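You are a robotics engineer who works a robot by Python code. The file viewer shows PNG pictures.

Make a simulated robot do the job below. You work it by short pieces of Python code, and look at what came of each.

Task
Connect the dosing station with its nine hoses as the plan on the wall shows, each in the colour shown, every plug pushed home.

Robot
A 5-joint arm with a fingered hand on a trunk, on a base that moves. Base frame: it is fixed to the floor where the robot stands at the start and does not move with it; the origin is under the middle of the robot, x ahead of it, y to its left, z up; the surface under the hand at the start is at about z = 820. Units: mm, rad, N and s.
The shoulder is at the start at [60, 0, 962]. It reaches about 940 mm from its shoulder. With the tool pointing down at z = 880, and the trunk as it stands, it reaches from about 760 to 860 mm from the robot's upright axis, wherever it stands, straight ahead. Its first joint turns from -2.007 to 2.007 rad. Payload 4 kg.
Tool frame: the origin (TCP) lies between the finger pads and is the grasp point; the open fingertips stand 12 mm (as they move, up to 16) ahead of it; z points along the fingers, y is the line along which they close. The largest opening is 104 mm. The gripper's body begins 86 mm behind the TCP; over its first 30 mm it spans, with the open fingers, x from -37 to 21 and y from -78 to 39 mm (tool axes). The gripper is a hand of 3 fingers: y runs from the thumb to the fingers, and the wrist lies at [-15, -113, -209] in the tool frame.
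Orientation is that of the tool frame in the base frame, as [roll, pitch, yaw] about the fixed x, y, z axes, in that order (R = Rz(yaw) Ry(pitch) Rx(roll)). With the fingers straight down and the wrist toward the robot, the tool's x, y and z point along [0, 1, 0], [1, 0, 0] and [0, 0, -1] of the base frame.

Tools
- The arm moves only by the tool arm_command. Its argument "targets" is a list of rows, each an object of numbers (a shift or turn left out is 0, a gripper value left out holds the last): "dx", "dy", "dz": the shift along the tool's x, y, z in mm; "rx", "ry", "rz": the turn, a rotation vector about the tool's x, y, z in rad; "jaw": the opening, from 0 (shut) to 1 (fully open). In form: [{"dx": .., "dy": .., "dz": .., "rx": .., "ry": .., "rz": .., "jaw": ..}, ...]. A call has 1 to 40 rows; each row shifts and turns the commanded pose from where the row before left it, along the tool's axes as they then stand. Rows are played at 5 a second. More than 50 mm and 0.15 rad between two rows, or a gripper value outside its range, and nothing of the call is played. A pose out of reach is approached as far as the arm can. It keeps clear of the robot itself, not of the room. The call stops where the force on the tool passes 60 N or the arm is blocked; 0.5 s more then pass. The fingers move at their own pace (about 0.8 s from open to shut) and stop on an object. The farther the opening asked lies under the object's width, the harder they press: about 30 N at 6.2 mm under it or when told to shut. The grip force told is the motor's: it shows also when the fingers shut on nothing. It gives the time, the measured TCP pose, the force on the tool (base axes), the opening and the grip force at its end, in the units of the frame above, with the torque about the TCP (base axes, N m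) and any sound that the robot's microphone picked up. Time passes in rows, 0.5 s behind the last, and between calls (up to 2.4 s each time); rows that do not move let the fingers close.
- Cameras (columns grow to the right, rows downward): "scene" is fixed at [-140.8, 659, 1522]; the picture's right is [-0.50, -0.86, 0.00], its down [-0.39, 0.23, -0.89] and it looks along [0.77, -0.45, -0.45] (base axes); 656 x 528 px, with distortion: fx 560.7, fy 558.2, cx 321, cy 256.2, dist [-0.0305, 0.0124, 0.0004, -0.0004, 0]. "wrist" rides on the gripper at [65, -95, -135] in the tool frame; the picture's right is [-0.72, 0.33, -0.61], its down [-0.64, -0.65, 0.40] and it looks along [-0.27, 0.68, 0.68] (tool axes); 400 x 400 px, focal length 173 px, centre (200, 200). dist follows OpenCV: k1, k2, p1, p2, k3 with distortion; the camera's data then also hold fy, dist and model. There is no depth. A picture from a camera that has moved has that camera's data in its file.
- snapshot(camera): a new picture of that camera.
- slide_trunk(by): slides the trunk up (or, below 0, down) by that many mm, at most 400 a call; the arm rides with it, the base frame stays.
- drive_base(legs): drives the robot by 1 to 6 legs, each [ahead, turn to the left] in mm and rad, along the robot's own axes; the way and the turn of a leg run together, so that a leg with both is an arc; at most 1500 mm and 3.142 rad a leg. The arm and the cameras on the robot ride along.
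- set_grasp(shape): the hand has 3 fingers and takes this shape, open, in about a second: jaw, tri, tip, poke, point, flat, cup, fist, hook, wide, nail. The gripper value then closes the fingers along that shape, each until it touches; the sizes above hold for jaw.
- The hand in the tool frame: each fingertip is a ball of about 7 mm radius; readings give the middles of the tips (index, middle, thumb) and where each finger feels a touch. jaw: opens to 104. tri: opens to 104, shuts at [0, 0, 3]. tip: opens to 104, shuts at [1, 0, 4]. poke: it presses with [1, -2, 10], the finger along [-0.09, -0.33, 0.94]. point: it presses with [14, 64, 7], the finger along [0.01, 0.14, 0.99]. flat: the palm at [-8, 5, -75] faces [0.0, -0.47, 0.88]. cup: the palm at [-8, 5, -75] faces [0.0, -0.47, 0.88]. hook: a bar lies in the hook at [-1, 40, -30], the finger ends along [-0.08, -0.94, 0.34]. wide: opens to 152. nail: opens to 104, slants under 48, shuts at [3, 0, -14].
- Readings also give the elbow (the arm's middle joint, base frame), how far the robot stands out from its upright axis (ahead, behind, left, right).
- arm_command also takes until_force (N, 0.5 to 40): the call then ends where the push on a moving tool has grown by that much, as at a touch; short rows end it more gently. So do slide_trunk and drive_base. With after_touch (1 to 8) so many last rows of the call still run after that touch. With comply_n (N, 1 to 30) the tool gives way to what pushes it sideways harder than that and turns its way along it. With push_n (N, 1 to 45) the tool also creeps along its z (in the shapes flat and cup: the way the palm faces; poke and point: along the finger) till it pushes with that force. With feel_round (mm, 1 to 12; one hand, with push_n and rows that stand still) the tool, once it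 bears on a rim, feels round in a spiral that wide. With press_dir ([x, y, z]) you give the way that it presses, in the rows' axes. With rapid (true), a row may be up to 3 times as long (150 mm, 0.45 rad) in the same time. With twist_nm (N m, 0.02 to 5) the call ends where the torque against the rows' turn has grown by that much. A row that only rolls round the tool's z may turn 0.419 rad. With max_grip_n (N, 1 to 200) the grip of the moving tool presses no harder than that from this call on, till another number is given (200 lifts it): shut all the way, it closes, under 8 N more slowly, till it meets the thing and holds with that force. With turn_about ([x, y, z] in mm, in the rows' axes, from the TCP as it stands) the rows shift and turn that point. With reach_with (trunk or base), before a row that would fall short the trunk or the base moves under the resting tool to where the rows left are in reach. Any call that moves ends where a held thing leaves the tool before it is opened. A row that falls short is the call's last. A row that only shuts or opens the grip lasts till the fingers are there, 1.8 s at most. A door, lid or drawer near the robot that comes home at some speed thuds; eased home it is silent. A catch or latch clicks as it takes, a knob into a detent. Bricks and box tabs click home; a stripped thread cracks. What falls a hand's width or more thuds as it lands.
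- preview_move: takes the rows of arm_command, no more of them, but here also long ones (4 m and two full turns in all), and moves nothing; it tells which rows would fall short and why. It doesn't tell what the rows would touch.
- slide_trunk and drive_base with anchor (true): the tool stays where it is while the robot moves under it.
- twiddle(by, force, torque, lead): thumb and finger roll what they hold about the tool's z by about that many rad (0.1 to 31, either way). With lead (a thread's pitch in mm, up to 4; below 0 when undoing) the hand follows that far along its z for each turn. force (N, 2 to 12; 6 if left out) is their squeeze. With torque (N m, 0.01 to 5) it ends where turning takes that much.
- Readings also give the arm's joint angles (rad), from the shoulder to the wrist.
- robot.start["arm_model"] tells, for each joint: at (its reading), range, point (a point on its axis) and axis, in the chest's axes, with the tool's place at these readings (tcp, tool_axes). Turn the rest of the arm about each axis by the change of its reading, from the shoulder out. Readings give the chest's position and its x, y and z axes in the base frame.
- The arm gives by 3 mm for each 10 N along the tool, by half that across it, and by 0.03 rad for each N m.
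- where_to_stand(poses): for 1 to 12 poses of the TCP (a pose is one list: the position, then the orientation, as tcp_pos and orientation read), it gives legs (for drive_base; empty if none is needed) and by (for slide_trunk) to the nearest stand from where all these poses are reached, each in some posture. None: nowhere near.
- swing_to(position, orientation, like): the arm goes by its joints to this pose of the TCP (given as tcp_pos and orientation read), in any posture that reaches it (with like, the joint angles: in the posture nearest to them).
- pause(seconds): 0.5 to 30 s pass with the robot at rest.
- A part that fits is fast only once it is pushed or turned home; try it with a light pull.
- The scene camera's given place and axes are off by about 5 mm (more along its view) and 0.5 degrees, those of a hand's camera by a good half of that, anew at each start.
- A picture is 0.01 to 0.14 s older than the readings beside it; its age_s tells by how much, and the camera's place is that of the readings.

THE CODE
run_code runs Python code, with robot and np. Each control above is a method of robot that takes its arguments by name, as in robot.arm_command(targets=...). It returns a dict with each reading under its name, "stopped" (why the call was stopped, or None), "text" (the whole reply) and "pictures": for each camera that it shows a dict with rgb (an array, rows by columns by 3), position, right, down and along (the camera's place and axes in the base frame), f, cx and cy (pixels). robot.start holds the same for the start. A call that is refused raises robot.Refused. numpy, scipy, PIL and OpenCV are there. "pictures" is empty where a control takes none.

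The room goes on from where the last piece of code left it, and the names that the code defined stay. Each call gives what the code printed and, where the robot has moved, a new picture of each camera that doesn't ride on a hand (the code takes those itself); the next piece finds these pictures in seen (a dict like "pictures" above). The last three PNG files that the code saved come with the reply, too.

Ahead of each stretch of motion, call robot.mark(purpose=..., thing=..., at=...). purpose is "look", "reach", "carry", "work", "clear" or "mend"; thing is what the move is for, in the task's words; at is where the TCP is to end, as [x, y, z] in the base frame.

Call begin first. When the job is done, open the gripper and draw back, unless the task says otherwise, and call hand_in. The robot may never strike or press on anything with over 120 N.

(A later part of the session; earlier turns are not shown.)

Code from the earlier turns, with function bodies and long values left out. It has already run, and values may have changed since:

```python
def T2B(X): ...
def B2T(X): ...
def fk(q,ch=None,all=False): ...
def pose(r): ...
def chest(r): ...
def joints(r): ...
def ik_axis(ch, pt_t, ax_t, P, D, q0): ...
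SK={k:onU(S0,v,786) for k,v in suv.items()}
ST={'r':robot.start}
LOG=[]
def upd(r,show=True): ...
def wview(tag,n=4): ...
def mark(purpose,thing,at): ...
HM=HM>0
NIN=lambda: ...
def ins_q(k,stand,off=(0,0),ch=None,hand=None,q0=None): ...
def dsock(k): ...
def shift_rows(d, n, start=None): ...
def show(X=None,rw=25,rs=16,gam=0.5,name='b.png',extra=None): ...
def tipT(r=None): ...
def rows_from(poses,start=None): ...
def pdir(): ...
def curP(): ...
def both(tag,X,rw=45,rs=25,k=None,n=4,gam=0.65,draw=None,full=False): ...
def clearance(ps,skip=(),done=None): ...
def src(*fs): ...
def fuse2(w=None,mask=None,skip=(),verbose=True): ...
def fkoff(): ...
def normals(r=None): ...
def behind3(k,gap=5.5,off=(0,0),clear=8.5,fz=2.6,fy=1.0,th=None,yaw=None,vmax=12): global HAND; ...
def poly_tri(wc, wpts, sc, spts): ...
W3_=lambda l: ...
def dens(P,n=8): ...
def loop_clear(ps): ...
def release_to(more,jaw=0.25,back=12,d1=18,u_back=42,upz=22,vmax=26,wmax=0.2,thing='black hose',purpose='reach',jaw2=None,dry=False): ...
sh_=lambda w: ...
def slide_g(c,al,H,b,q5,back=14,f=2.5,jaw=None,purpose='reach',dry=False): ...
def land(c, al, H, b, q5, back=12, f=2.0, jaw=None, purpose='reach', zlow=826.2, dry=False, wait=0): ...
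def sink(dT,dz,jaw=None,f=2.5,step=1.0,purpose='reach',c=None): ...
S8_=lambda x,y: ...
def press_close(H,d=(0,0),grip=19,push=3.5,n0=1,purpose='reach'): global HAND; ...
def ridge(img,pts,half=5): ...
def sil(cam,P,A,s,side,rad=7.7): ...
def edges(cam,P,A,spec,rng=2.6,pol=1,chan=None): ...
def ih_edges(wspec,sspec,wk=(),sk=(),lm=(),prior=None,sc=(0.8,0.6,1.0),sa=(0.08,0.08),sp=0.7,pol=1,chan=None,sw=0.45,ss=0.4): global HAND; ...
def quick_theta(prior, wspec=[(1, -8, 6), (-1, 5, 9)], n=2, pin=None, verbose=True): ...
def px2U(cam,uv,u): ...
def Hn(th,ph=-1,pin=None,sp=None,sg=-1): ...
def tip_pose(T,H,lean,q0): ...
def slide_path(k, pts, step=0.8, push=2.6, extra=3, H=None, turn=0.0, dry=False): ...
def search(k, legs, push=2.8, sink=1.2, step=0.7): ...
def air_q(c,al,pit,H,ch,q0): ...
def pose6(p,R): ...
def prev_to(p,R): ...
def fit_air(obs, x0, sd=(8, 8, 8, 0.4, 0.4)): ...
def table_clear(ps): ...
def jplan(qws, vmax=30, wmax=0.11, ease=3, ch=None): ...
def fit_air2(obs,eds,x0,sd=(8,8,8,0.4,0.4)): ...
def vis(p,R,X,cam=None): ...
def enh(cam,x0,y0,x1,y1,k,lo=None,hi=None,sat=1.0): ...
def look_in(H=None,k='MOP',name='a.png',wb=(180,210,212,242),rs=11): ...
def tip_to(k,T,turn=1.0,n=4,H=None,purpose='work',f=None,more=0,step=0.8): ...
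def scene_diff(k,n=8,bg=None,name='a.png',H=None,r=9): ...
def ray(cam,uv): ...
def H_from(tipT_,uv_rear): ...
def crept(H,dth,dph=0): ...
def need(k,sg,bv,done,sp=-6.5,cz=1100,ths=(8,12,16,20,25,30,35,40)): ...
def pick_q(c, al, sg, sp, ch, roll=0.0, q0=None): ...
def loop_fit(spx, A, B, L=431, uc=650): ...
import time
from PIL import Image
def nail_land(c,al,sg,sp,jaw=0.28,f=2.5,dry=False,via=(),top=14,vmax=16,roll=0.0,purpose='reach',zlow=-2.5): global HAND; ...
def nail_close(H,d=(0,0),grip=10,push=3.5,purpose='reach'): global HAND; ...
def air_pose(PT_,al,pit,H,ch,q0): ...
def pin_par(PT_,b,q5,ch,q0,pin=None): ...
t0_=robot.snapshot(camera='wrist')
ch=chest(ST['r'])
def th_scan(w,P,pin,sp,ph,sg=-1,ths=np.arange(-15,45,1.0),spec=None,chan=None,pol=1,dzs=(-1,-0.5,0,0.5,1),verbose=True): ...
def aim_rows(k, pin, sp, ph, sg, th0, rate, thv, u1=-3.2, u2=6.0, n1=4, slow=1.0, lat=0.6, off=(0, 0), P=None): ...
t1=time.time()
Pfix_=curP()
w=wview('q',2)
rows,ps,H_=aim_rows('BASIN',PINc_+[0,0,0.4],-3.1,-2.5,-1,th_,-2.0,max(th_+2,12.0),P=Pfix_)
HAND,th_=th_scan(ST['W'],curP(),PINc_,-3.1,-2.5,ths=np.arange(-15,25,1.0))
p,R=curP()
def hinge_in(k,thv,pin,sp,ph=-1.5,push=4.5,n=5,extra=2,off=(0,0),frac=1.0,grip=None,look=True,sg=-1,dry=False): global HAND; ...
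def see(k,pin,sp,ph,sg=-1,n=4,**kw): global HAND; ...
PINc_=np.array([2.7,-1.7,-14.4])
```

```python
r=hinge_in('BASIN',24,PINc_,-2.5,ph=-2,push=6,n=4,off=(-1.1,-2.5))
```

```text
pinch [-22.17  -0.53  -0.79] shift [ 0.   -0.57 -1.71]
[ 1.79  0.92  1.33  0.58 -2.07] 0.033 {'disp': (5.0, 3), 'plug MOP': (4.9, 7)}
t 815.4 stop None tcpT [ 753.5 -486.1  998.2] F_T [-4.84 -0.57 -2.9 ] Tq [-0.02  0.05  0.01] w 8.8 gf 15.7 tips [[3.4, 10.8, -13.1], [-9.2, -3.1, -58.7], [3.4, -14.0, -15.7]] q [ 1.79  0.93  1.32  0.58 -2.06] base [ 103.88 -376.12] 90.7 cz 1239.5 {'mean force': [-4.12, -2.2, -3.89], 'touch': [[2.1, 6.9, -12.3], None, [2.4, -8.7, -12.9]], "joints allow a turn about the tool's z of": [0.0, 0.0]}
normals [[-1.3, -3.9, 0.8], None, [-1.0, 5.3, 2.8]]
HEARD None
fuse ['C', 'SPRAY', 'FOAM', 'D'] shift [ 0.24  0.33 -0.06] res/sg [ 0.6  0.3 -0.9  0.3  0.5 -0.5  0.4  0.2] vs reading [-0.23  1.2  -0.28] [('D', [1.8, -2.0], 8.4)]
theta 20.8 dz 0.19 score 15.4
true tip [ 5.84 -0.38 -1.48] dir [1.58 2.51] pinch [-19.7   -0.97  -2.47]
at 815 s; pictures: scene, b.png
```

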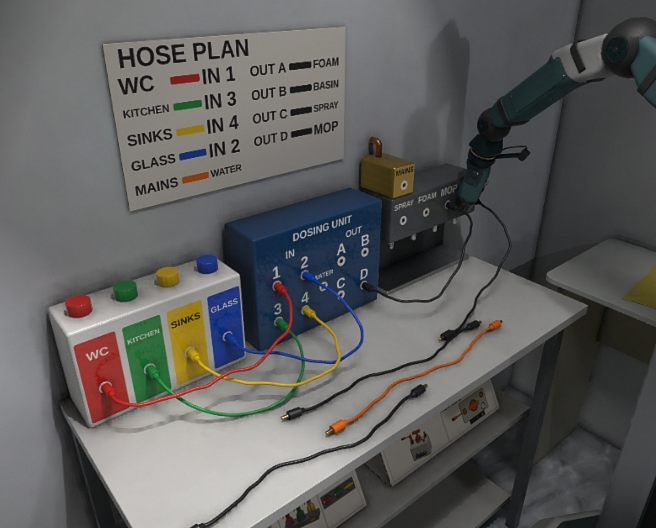

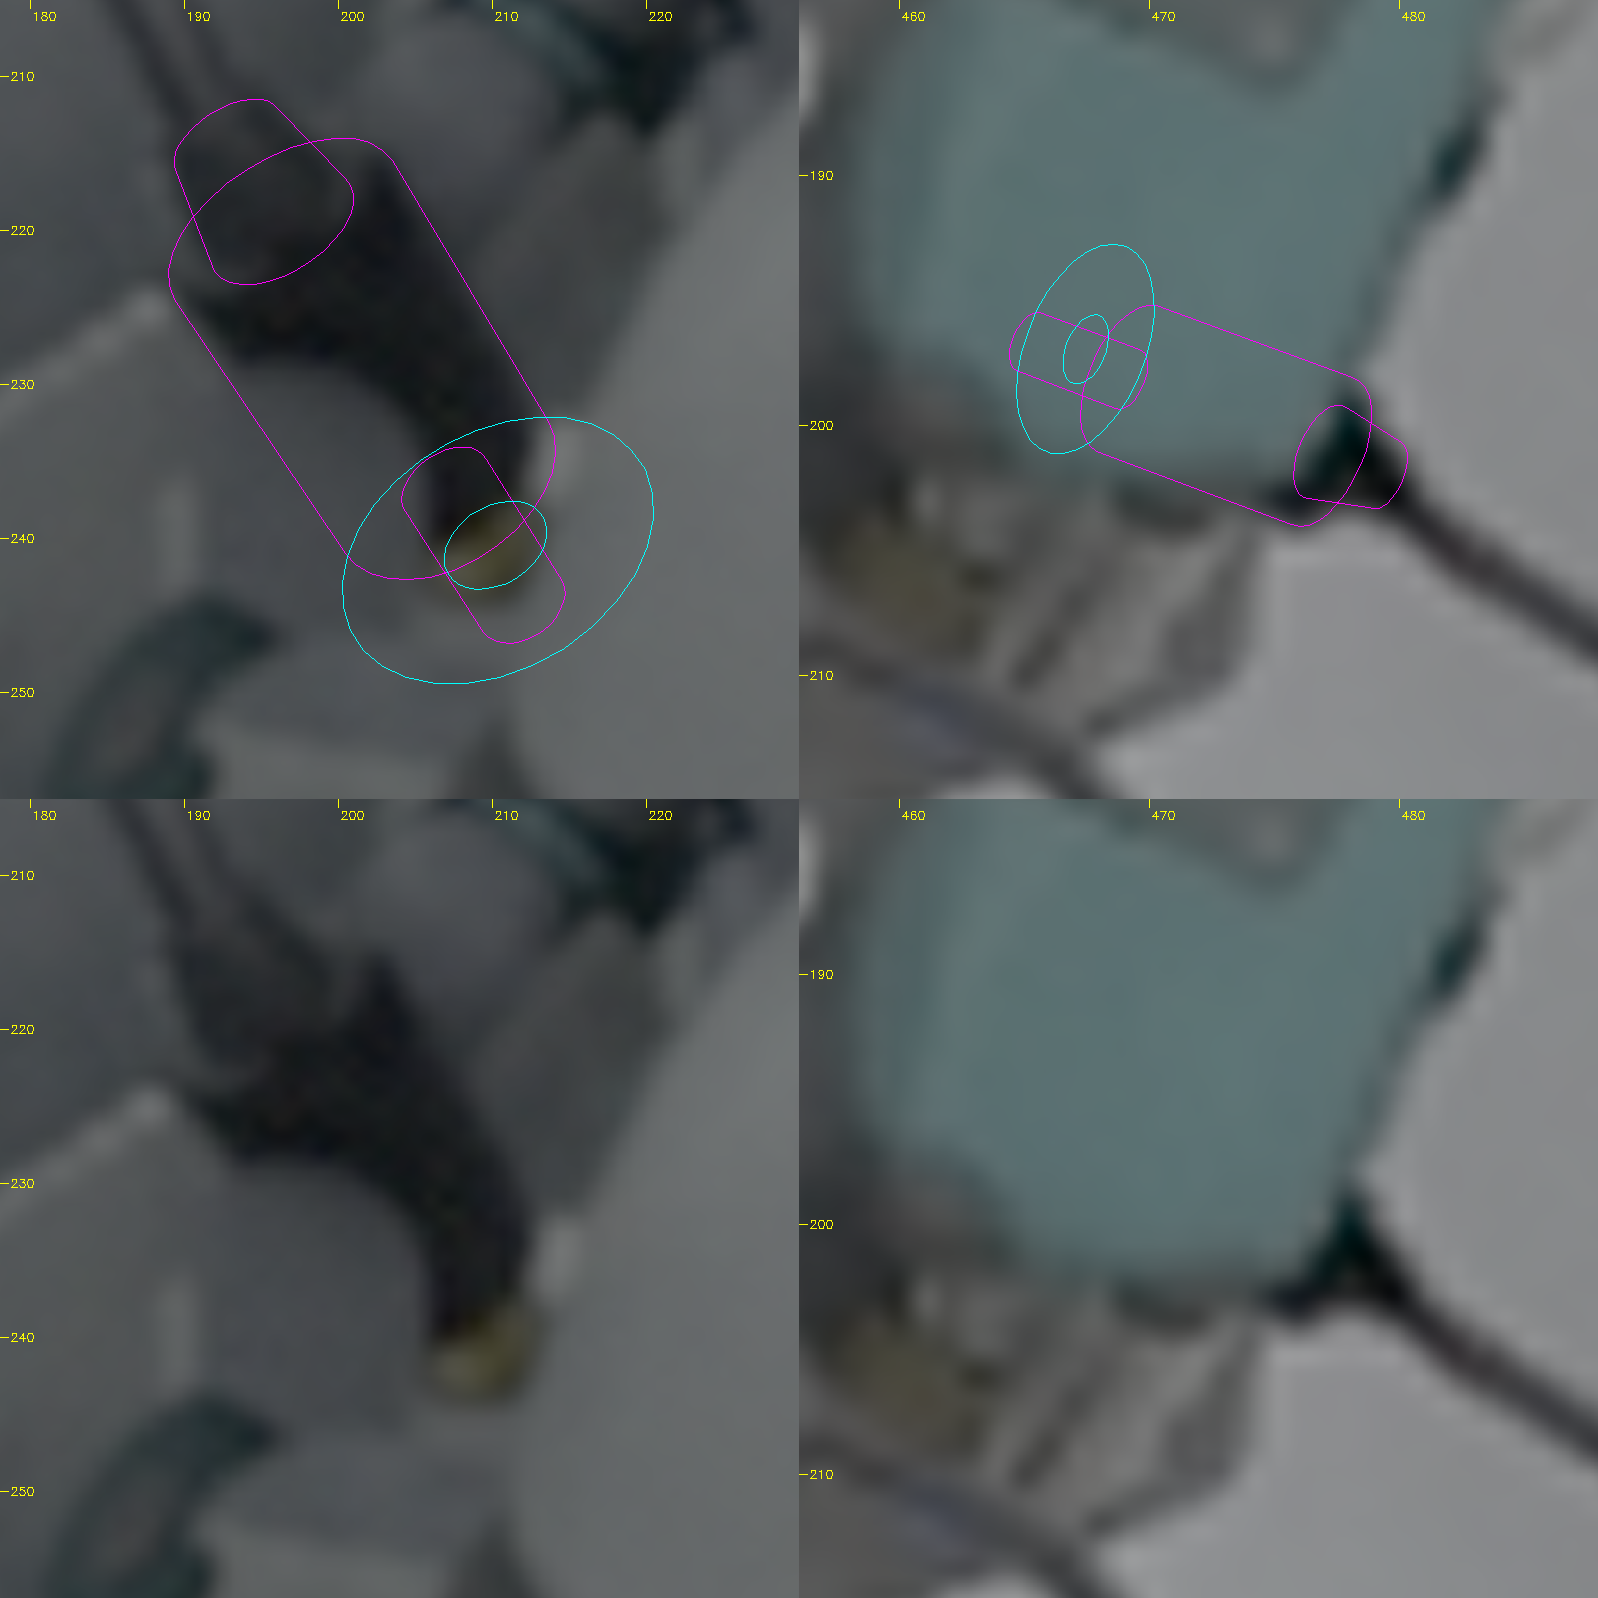

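```python
rows=shift_rows(T2B([0,-0.6,-1.1]),2)+[{}]*3
mark('work','push the plug into BASIN',pose(ST['r'])[0]+NIN()*3); r=upd(robot.arm_command(targets=rows,push_n=8,press_dir=pdir())); normals(); print(r.get('heard')); see('BASIN',PINc_,-2.3,-2)
```

```text
t 816.6 stop None tcpT [ 755.86 -486.56  997.6 ] F_T [-6.86 -1.16 -1.5 ] Tq [ 0.05 -0.02  0.04] w 9.1 gf 15.8 tips [[3.4, 10.8, -13.1], [-9.2, -3.1, -58.7], [3.4, -14.0, -15.7]] q [ 1.79  0.93  1.32  0.58 -2.06] base [ 103.88 -376.12] 90.7 cz 1238.7 {'mean force': [-6.78, -2.69, -1.52], 'touch': [[1.5, 7.8, -11.2], None, [2.6, -8.7, -13.6]], "joints allow a turn about the tool's z of": [0.0, 0.0]}
normals [[-1.9, -3.0, 1.9], None, [-0.8, 5.3, 2.1]]
None
fuse ['C', 'SPRAY', 'FOAM', 'D'] shift [0.02 0.82 0.08] res/sg [ 0.6  0.5 -0.7  0.   0.6 -0.8  0.2  0.6] vs reading [-1.61  2.03 -0.03] [('D', [2.0, -2.3], 7.2)]
theta 20.2 dz 0.0 score 16.0
true tip [ 6.51  0.28 -1.51] dir [2.03 3.  ] pinch [-18.74  -0.62  -2.83]
at 817 s; pictures: scene, b.png
```

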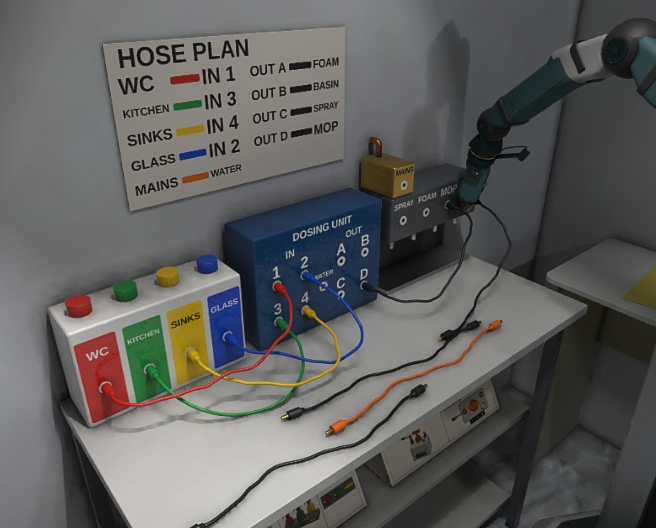

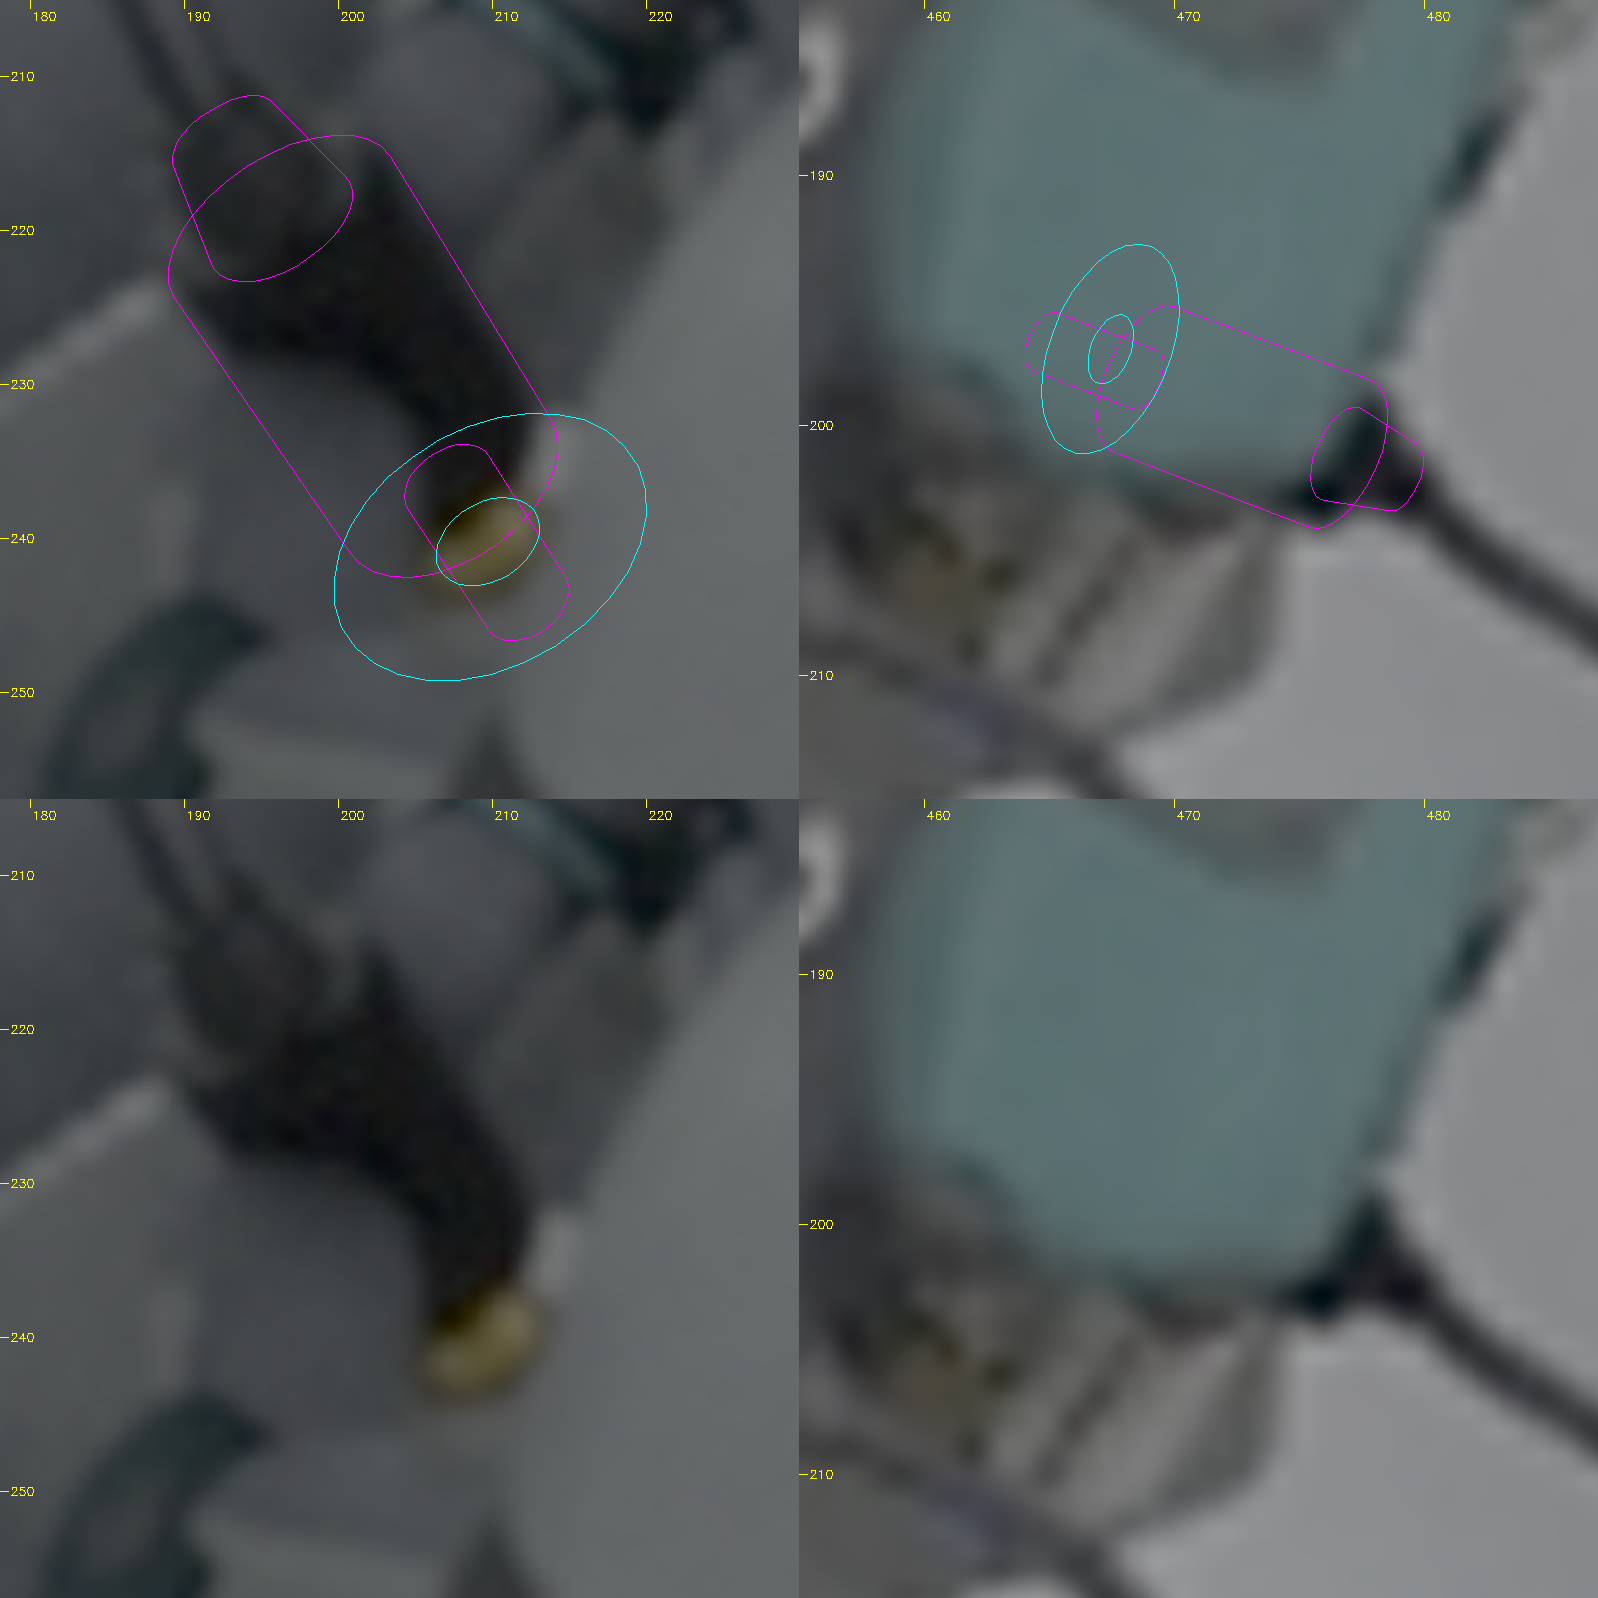

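```python
p,R=curP(); off_=(B2T(p+R@PINc_)-SK['BASIN'])[1:]+[-0.6,-0.2]
r=hinge_in('BASIN',27.5,PINc_,-1.5,ph=-2,push=28,n=3,extra=6,off=off_,grip=24)
```

```text
pinch [-18.74  -0.62  -2.83] shift [ 0.  -0.6 -0.2]
[ 1.79  0.91  1.37  0.5  -2.11] 0.022 {'disp': (4.5, 3), 'plug MOP': (3.3, 7)}
t 818.6 stop None tcpT [ 760.61 -485.28  998.2 ] F_T [-24.92  -3.43  -1.6 ] Tq [ 0.   -0.17  0.21] w 9.4 gf 24.2 tips [[2.4, 10.8, -13.9], [-9.2, -3.1, -58.7], [8.0, -12.6, -16.9]] q [ 1.78  0.94  1.31  0.54 -2.12] base [ 103.88 -376.12] 90.7 cz 1239.1 {'mean force': [-21.74, -6.06, -1.79], 'touch': [[2.1, 7.8, -12.6], None, [8.0, -9.1, -17.0]], "joints allow a turn about the tool's z of": [0.0, 0.0]}
normals [[-0.3, -3.0, 1.3], None, [0.0, 3.5, -0.1]]
HEARD None
fuse ['C', 'SPRAY', 'FOAM', 'D'] shift [ 0.13  0.28 -0.28] res/sg [ 0.7  0.4 -0.7  0.3  0.2 -0.9  0.5  0.6] vs reading [ 0.59  0.32 -0.04] [('D', [2.9, -2.6], 6.4)]
theta 38.4 dz -0.91 score 10.8
true tip [11.17 -4.01 -5.54] dir [-7.89 -8.11] pinch [-12.44  -1.25  -2.67]
at 819 s; pictures: scene, b.png
```

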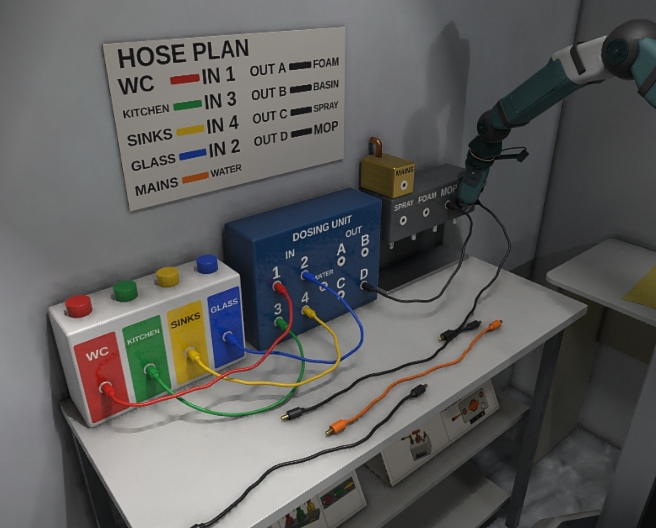

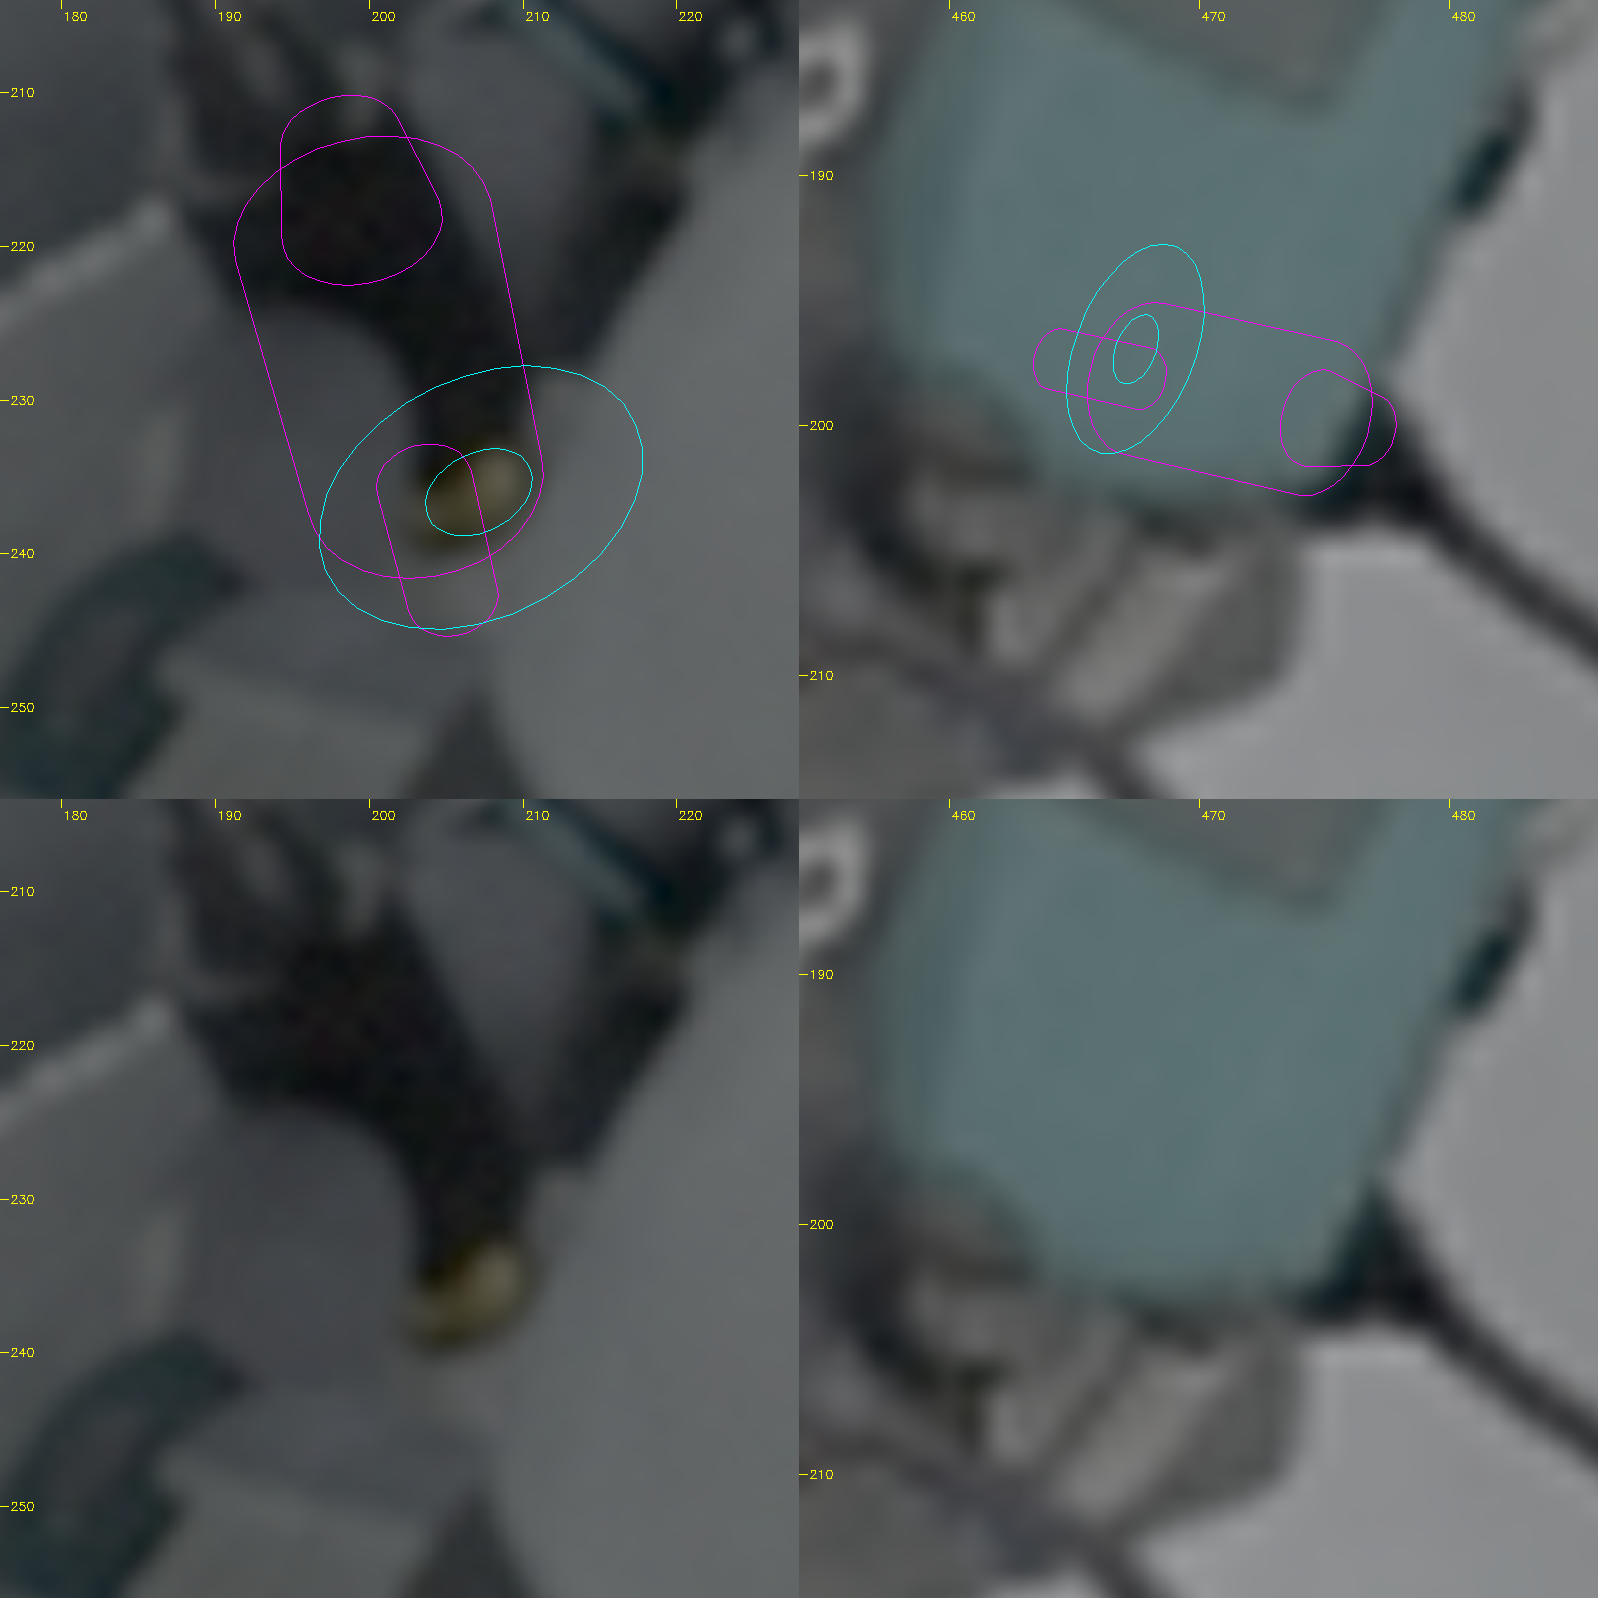

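```python
def mouthM(k,r=None):
    r=r or ST['r']; F=B2T(r['force']); T=B2T(r['wrist_torque'])*1000; d=SK[k]-B2T(curP()[0]); return (T-np.cross(d,F)).round(0)
HAND=Hn(26,ph=-2,pin=PINc_,sp=3.0); print(mouthM('BASIN'),clearance([curP()]))
rows=shift_rows(T2B([0,0.2,1.6]),2)+[{}]*3
mark('work','push the plug home in BASIN',pose(ST['r'])[0]+NIN()*4); r=upd(robot.arm_command(targets=rows,push_n=31,press_dir=pdir(),max_grip_n=29)); normals(); print('HEARD',r.get('heard'))
both('at BASIN',T2B(SK['BASIN']),n=4); fuse2(mask=HM); print(mouthM('BASIN'),clearance([curP()])); p,R=curP(); show(p+R@(HAND['c']+4*HAND['a']),rw=26,rs=16,gam=0.5,extra=dsock('BASIN'))
```

```text
[-26. 128.  23.] {'disp': (1.3, 3), 'plug MOP': (3.2, 7)}
t 819.8 stop None tcpT [ 761.66 -485.03  998.7 ] F_T [-30.6   -4.17  -2.8 ] Tq [-0.03 -0.19  0.34] w 9.3 gf 28.7 tips [[4.0, 10.4, -13.5], [-9.2, -3.1, -58.7], [10.0, -12.3, -17.3]] q [ 1.78  0.94  1.3   0.55 -2.12] base [ 103.78 -376.1 ] 90.7 cz 1239.1 {'mean force': [-29.12, -8.36, -3.19], 'touch': [[3.6, 6.2, -12.2], [-18.4, 22.5, -26.5], [9.0, -7.8, -16.0]], "joints allow a turn about the tool's z of": [0.0, 0.0]}
normals [[-0.4, -4.2, 1.3], [-9.2, 25.6, 32.2], [-1.0, 4.5, 1.3]]
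HEARD None
fuse ['C', 'SPRAY', 'FOAM', 'D'] shift [ 0.44  0.13 -0.13] res/sg [ 0.8  0.2 -0.8  0.4  0.3 -0.5  0.2  0.5] vs reading [ 0.81  0.44 -0.55] [('D', [3.8, -3.1], 6.3)]
[-59. 183. 116.] {'disp': (0.2, 1), 'plug MOP': (3.1, 7)}
at 820 s; pictures: scene, b.png
```

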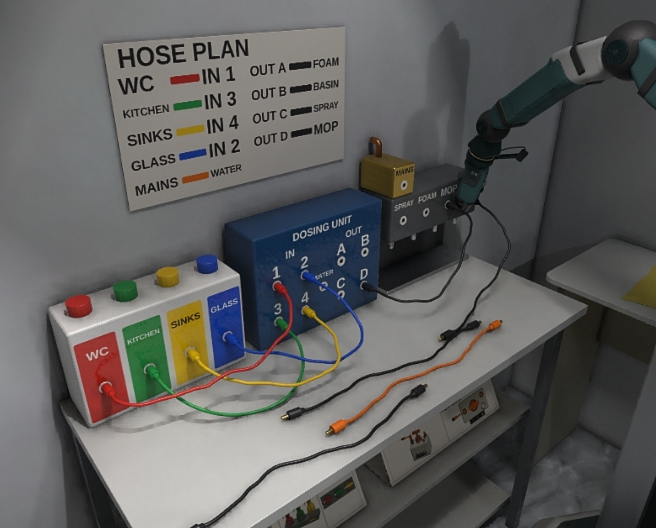

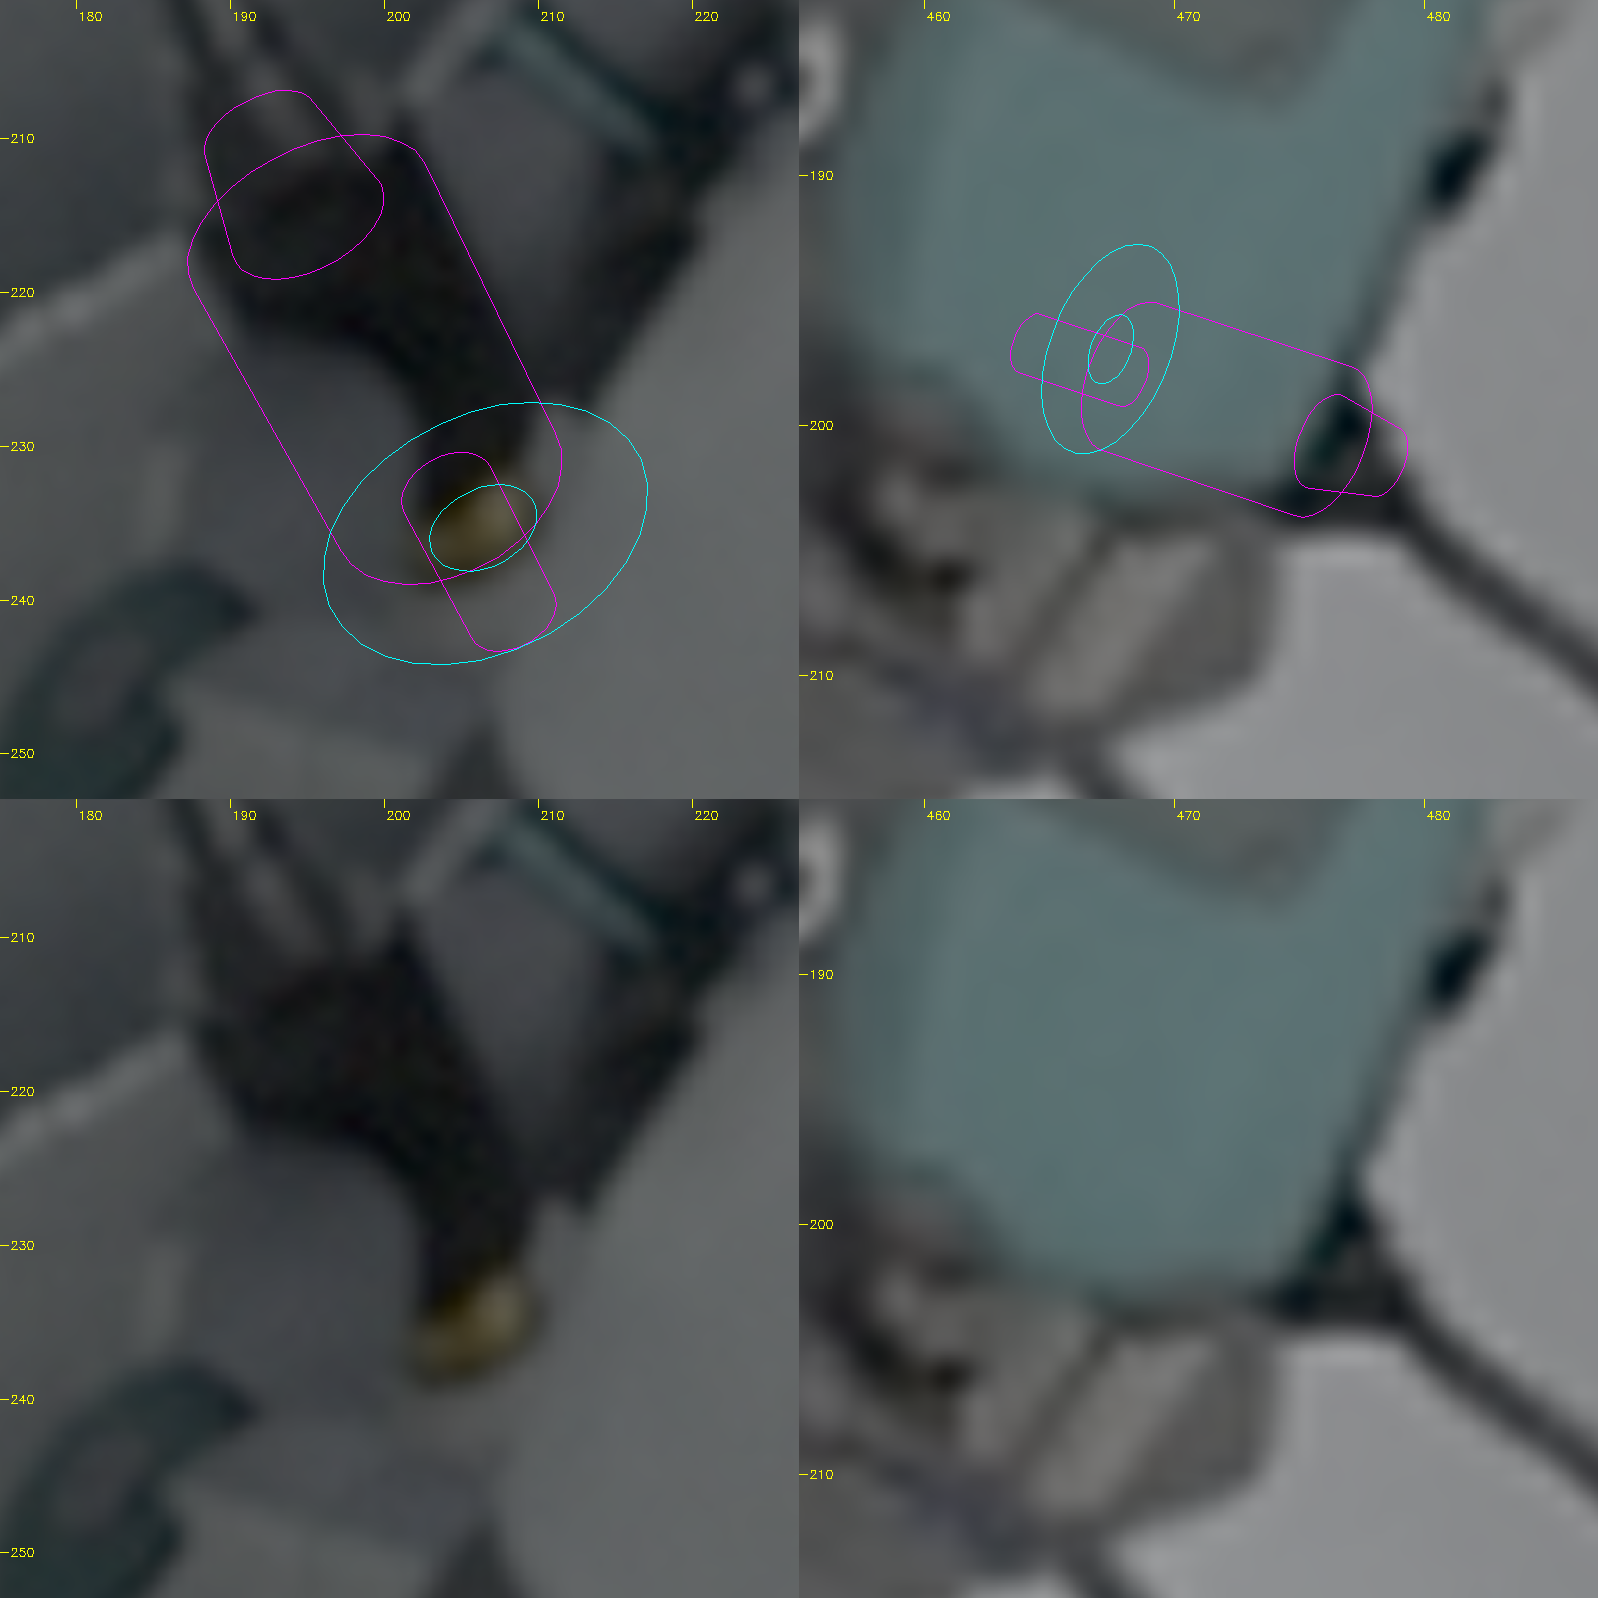

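```python
for L in LOG:
    F=B2T(L['force'])
    if L.get('heard') or F[0]<-15:
        p=B2T(L['tcp_pos']); k=min(SK,key=lambda k:np.linalg.norm(SK[k]-p)); T=B2T(L['wrist_torque'])*1000
        print(L['t'],k,L.get('shape'),'F',F.round(1),'mean',None if 'mean force' not in L else B2T(L['mean force']).round(1),'M',(T-np.cross(SK[k]-p,F)).round(0),'w',L['width'],L['gripper_force'],str(L.get('heard'))[:60])
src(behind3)
```

```text
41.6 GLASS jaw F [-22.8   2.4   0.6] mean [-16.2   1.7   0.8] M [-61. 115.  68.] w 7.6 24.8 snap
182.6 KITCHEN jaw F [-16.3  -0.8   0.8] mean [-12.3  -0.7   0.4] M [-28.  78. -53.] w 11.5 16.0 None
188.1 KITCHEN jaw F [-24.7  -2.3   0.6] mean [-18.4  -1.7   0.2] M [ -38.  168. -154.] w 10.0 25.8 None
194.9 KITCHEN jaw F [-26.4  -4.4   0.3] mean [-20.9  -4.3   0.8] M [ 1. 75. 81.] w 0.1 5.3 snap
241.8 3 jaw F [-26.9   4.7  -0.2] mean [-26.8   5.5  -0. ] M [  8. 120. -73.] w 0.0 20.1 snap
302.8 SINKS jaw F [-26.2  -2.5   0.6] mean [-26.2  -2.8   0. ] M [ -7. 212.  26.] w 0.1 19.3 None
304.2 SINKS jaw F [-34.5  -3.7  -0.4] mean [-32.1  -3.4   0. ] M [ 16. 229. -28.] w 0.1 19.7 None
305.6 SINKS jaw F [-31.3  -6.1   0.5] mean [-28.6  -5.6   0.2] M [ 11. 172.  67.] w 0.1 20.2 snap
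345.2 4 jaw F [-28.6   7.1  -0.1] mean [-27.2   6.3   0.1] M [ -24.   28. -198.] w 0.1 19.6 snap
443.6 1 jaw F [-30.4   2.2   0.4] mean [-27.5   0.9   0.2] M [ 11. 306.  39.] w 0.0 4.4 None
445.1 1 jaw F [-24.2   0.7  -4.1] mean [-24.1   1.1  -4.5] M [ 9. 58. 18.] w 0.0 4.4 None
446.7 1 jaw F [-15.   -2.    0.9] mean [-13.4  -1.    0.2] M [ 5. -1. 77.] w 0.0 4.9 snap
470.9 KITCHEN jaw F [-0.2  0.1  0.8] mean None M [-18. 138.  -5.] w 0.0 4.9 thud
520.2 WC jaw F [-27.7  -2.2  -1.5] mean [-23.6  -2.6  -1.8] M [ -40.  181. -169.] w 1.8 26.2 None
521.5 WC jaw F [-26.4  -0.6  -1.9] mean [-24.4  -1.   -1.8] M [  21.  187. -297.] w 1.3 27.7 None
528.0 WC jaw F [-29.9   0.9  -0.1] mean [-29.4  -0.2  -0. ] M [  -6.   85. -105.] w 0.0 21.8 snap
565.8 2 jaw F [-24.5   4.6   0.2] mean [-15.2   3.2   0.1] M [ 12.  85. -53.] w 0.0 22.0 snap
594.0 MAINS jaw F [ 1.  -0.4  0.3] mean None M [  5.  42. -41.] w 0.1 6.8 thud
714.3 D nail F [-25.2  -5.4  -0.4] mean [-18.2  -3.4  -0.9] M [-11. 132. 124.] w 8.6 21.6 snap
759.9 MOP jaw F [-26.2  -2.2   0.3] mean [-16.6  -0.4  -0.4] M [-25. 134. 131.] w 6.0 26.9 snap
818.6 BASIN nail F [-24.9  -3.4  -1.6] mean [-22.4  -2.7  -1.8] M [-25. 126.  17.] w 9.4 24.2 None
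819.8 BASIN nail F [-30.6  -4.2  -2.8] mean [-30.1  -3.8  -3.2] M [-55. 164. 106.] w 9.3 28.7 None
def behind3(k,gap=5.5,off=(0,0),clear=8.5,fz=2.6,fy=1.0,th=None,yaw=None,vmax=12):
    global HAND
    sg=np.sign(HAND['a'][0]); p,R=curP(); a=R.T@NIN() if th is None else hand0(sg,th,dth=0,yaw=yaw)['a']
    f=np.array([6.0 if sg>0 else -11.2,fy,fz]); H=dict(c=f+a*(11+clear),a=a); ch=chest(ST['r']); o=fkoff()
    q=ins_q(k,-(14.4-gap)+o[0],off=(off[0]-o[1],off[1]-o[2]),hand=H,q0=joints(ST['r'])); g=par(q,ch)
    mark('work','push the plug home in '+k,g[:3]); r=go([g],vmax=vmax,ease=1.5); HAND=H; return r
at 820 s; pictures: none, as the robot has not moved
```

```python
both('at BASIN',T2B(SK['BASIN']),n=10); fuse2(mask=HM)
o1=enh(ST['W'],180,198,220,244,20,lo=10,hi=80); Image.fromarray(o1).save('a.png')
HAND=Hn(26,ph=-2,pin=PINc_,sp=5.5); H2_=ih_edges([(1,-8,4),(-1,-10,-6)],[],wk=[(-11,np.array([194.2,212.3]),0.6)],prior=HAND,sc=(2.0,0.7,1.2),sa=(0.04,0.05),sp=0.01)
p,R=curP(); print('c rel',B2T(p+R@HAND['c'])-SK['BASIN'],tipT()[1])
for th_,ph_ in ((26,-2),(26,-10),(22,-10),(18,-10),(22,-14)):
    H_=Hn(th_,ph=ph_,pin=PINc_,sp=-7); print(th_,ph_,[clearance([fk(ins_q('BASIN',s,hand=H_),ch)]) for s in (-9.4,-14.4,-19)],ins_q('BASIN',-9.4,hand=H_).round(2))
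```

```text
fuse ['C', 'SPRAY', 'FOAM', 'D'] shift [ 0.44  0.13 -0.13] res/sg [ 0.8  0.2 -0.8  0.4  0.3 -0.5  0.2  0.6] vs reading [ 0.81  0.44 -0.55] [('D', [4.0, -3.3], 6.6)]
c [  8.93  -1.04 -18.02] yaw -2.3 theta 25.8 tip [-11.76  -1.95  -8.02] +- [1.21 1.35] shift [0.   0.   0.   0.06 0.  ] res [ 0.6  0.7 -1.  -0.1 -0.1  0.   0.   0.   0.1  0.   0.1  0.  -0.1 -0.  -0.2 -0.1  0.  -0.1  0.1 -0.1  0.1  0.3]
true tip-socket [ 4.62  0.02 -2.31]
c rel [-18.38  -0.4   -2.6 ] [1.06 0.72]
26 -2 [{'disp': (8.0, 3), 'plug MOP': (3.8, 7)}, {'disp': (3.0, 3), 'plug MOP': (2.7, 7)}, {'disp': (-1.6, 3), 'plug MOP': (2.6, 7)}] [ 1.78  0.91  1.36  0.54 -2.09]
26 -10 [{'disp': (6.6, 9), 'plug MOP': (6.7, 7)}, {'disp': (1.6, 9), 'plug MOP': (4.6, 7)}, {'disp': (-3.0, 9), 'plug MOP': (3.7, 7)}] [ 1.78  0.95  1.26  0.69 -2.19]
22 -10 [{'disp': (6.3, 9), 'plug MOP': (6.2, 7)}, {'disp': (1.3, 9), 'plug MOP': (5.1, 7)}, {'disp': (-3.3, 9), 'plug MOP': (5.1, 7)}] [ 1.78  0.98  1.19  0.78 -2.14]
18 -10 [{'disp': (5.7, 1), 'plug MOP': (6.4, 7)}, {'disp': (0.7, 1), 'plug MOP': (6.3, 7)}, {'disp': (-3.9, 1), 'plug MOP': (6.3, 7)}] [ 1.78  1.02  1.1   0.88 -2.1 ]
22 -14 [{'disp': (3.7, 9), 'plug MOP': (7.7, 7)}, {'disp': (-1.3, 9), 'plug MOP': (6.2, 7)}, {'disp': (-5.9, 9), 'plug MOP': (5.9, 7)}] [ 1.78  1.01  1.13  0.86 -2.2 ]
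at 820 s; pictures: a.png, b.png
```

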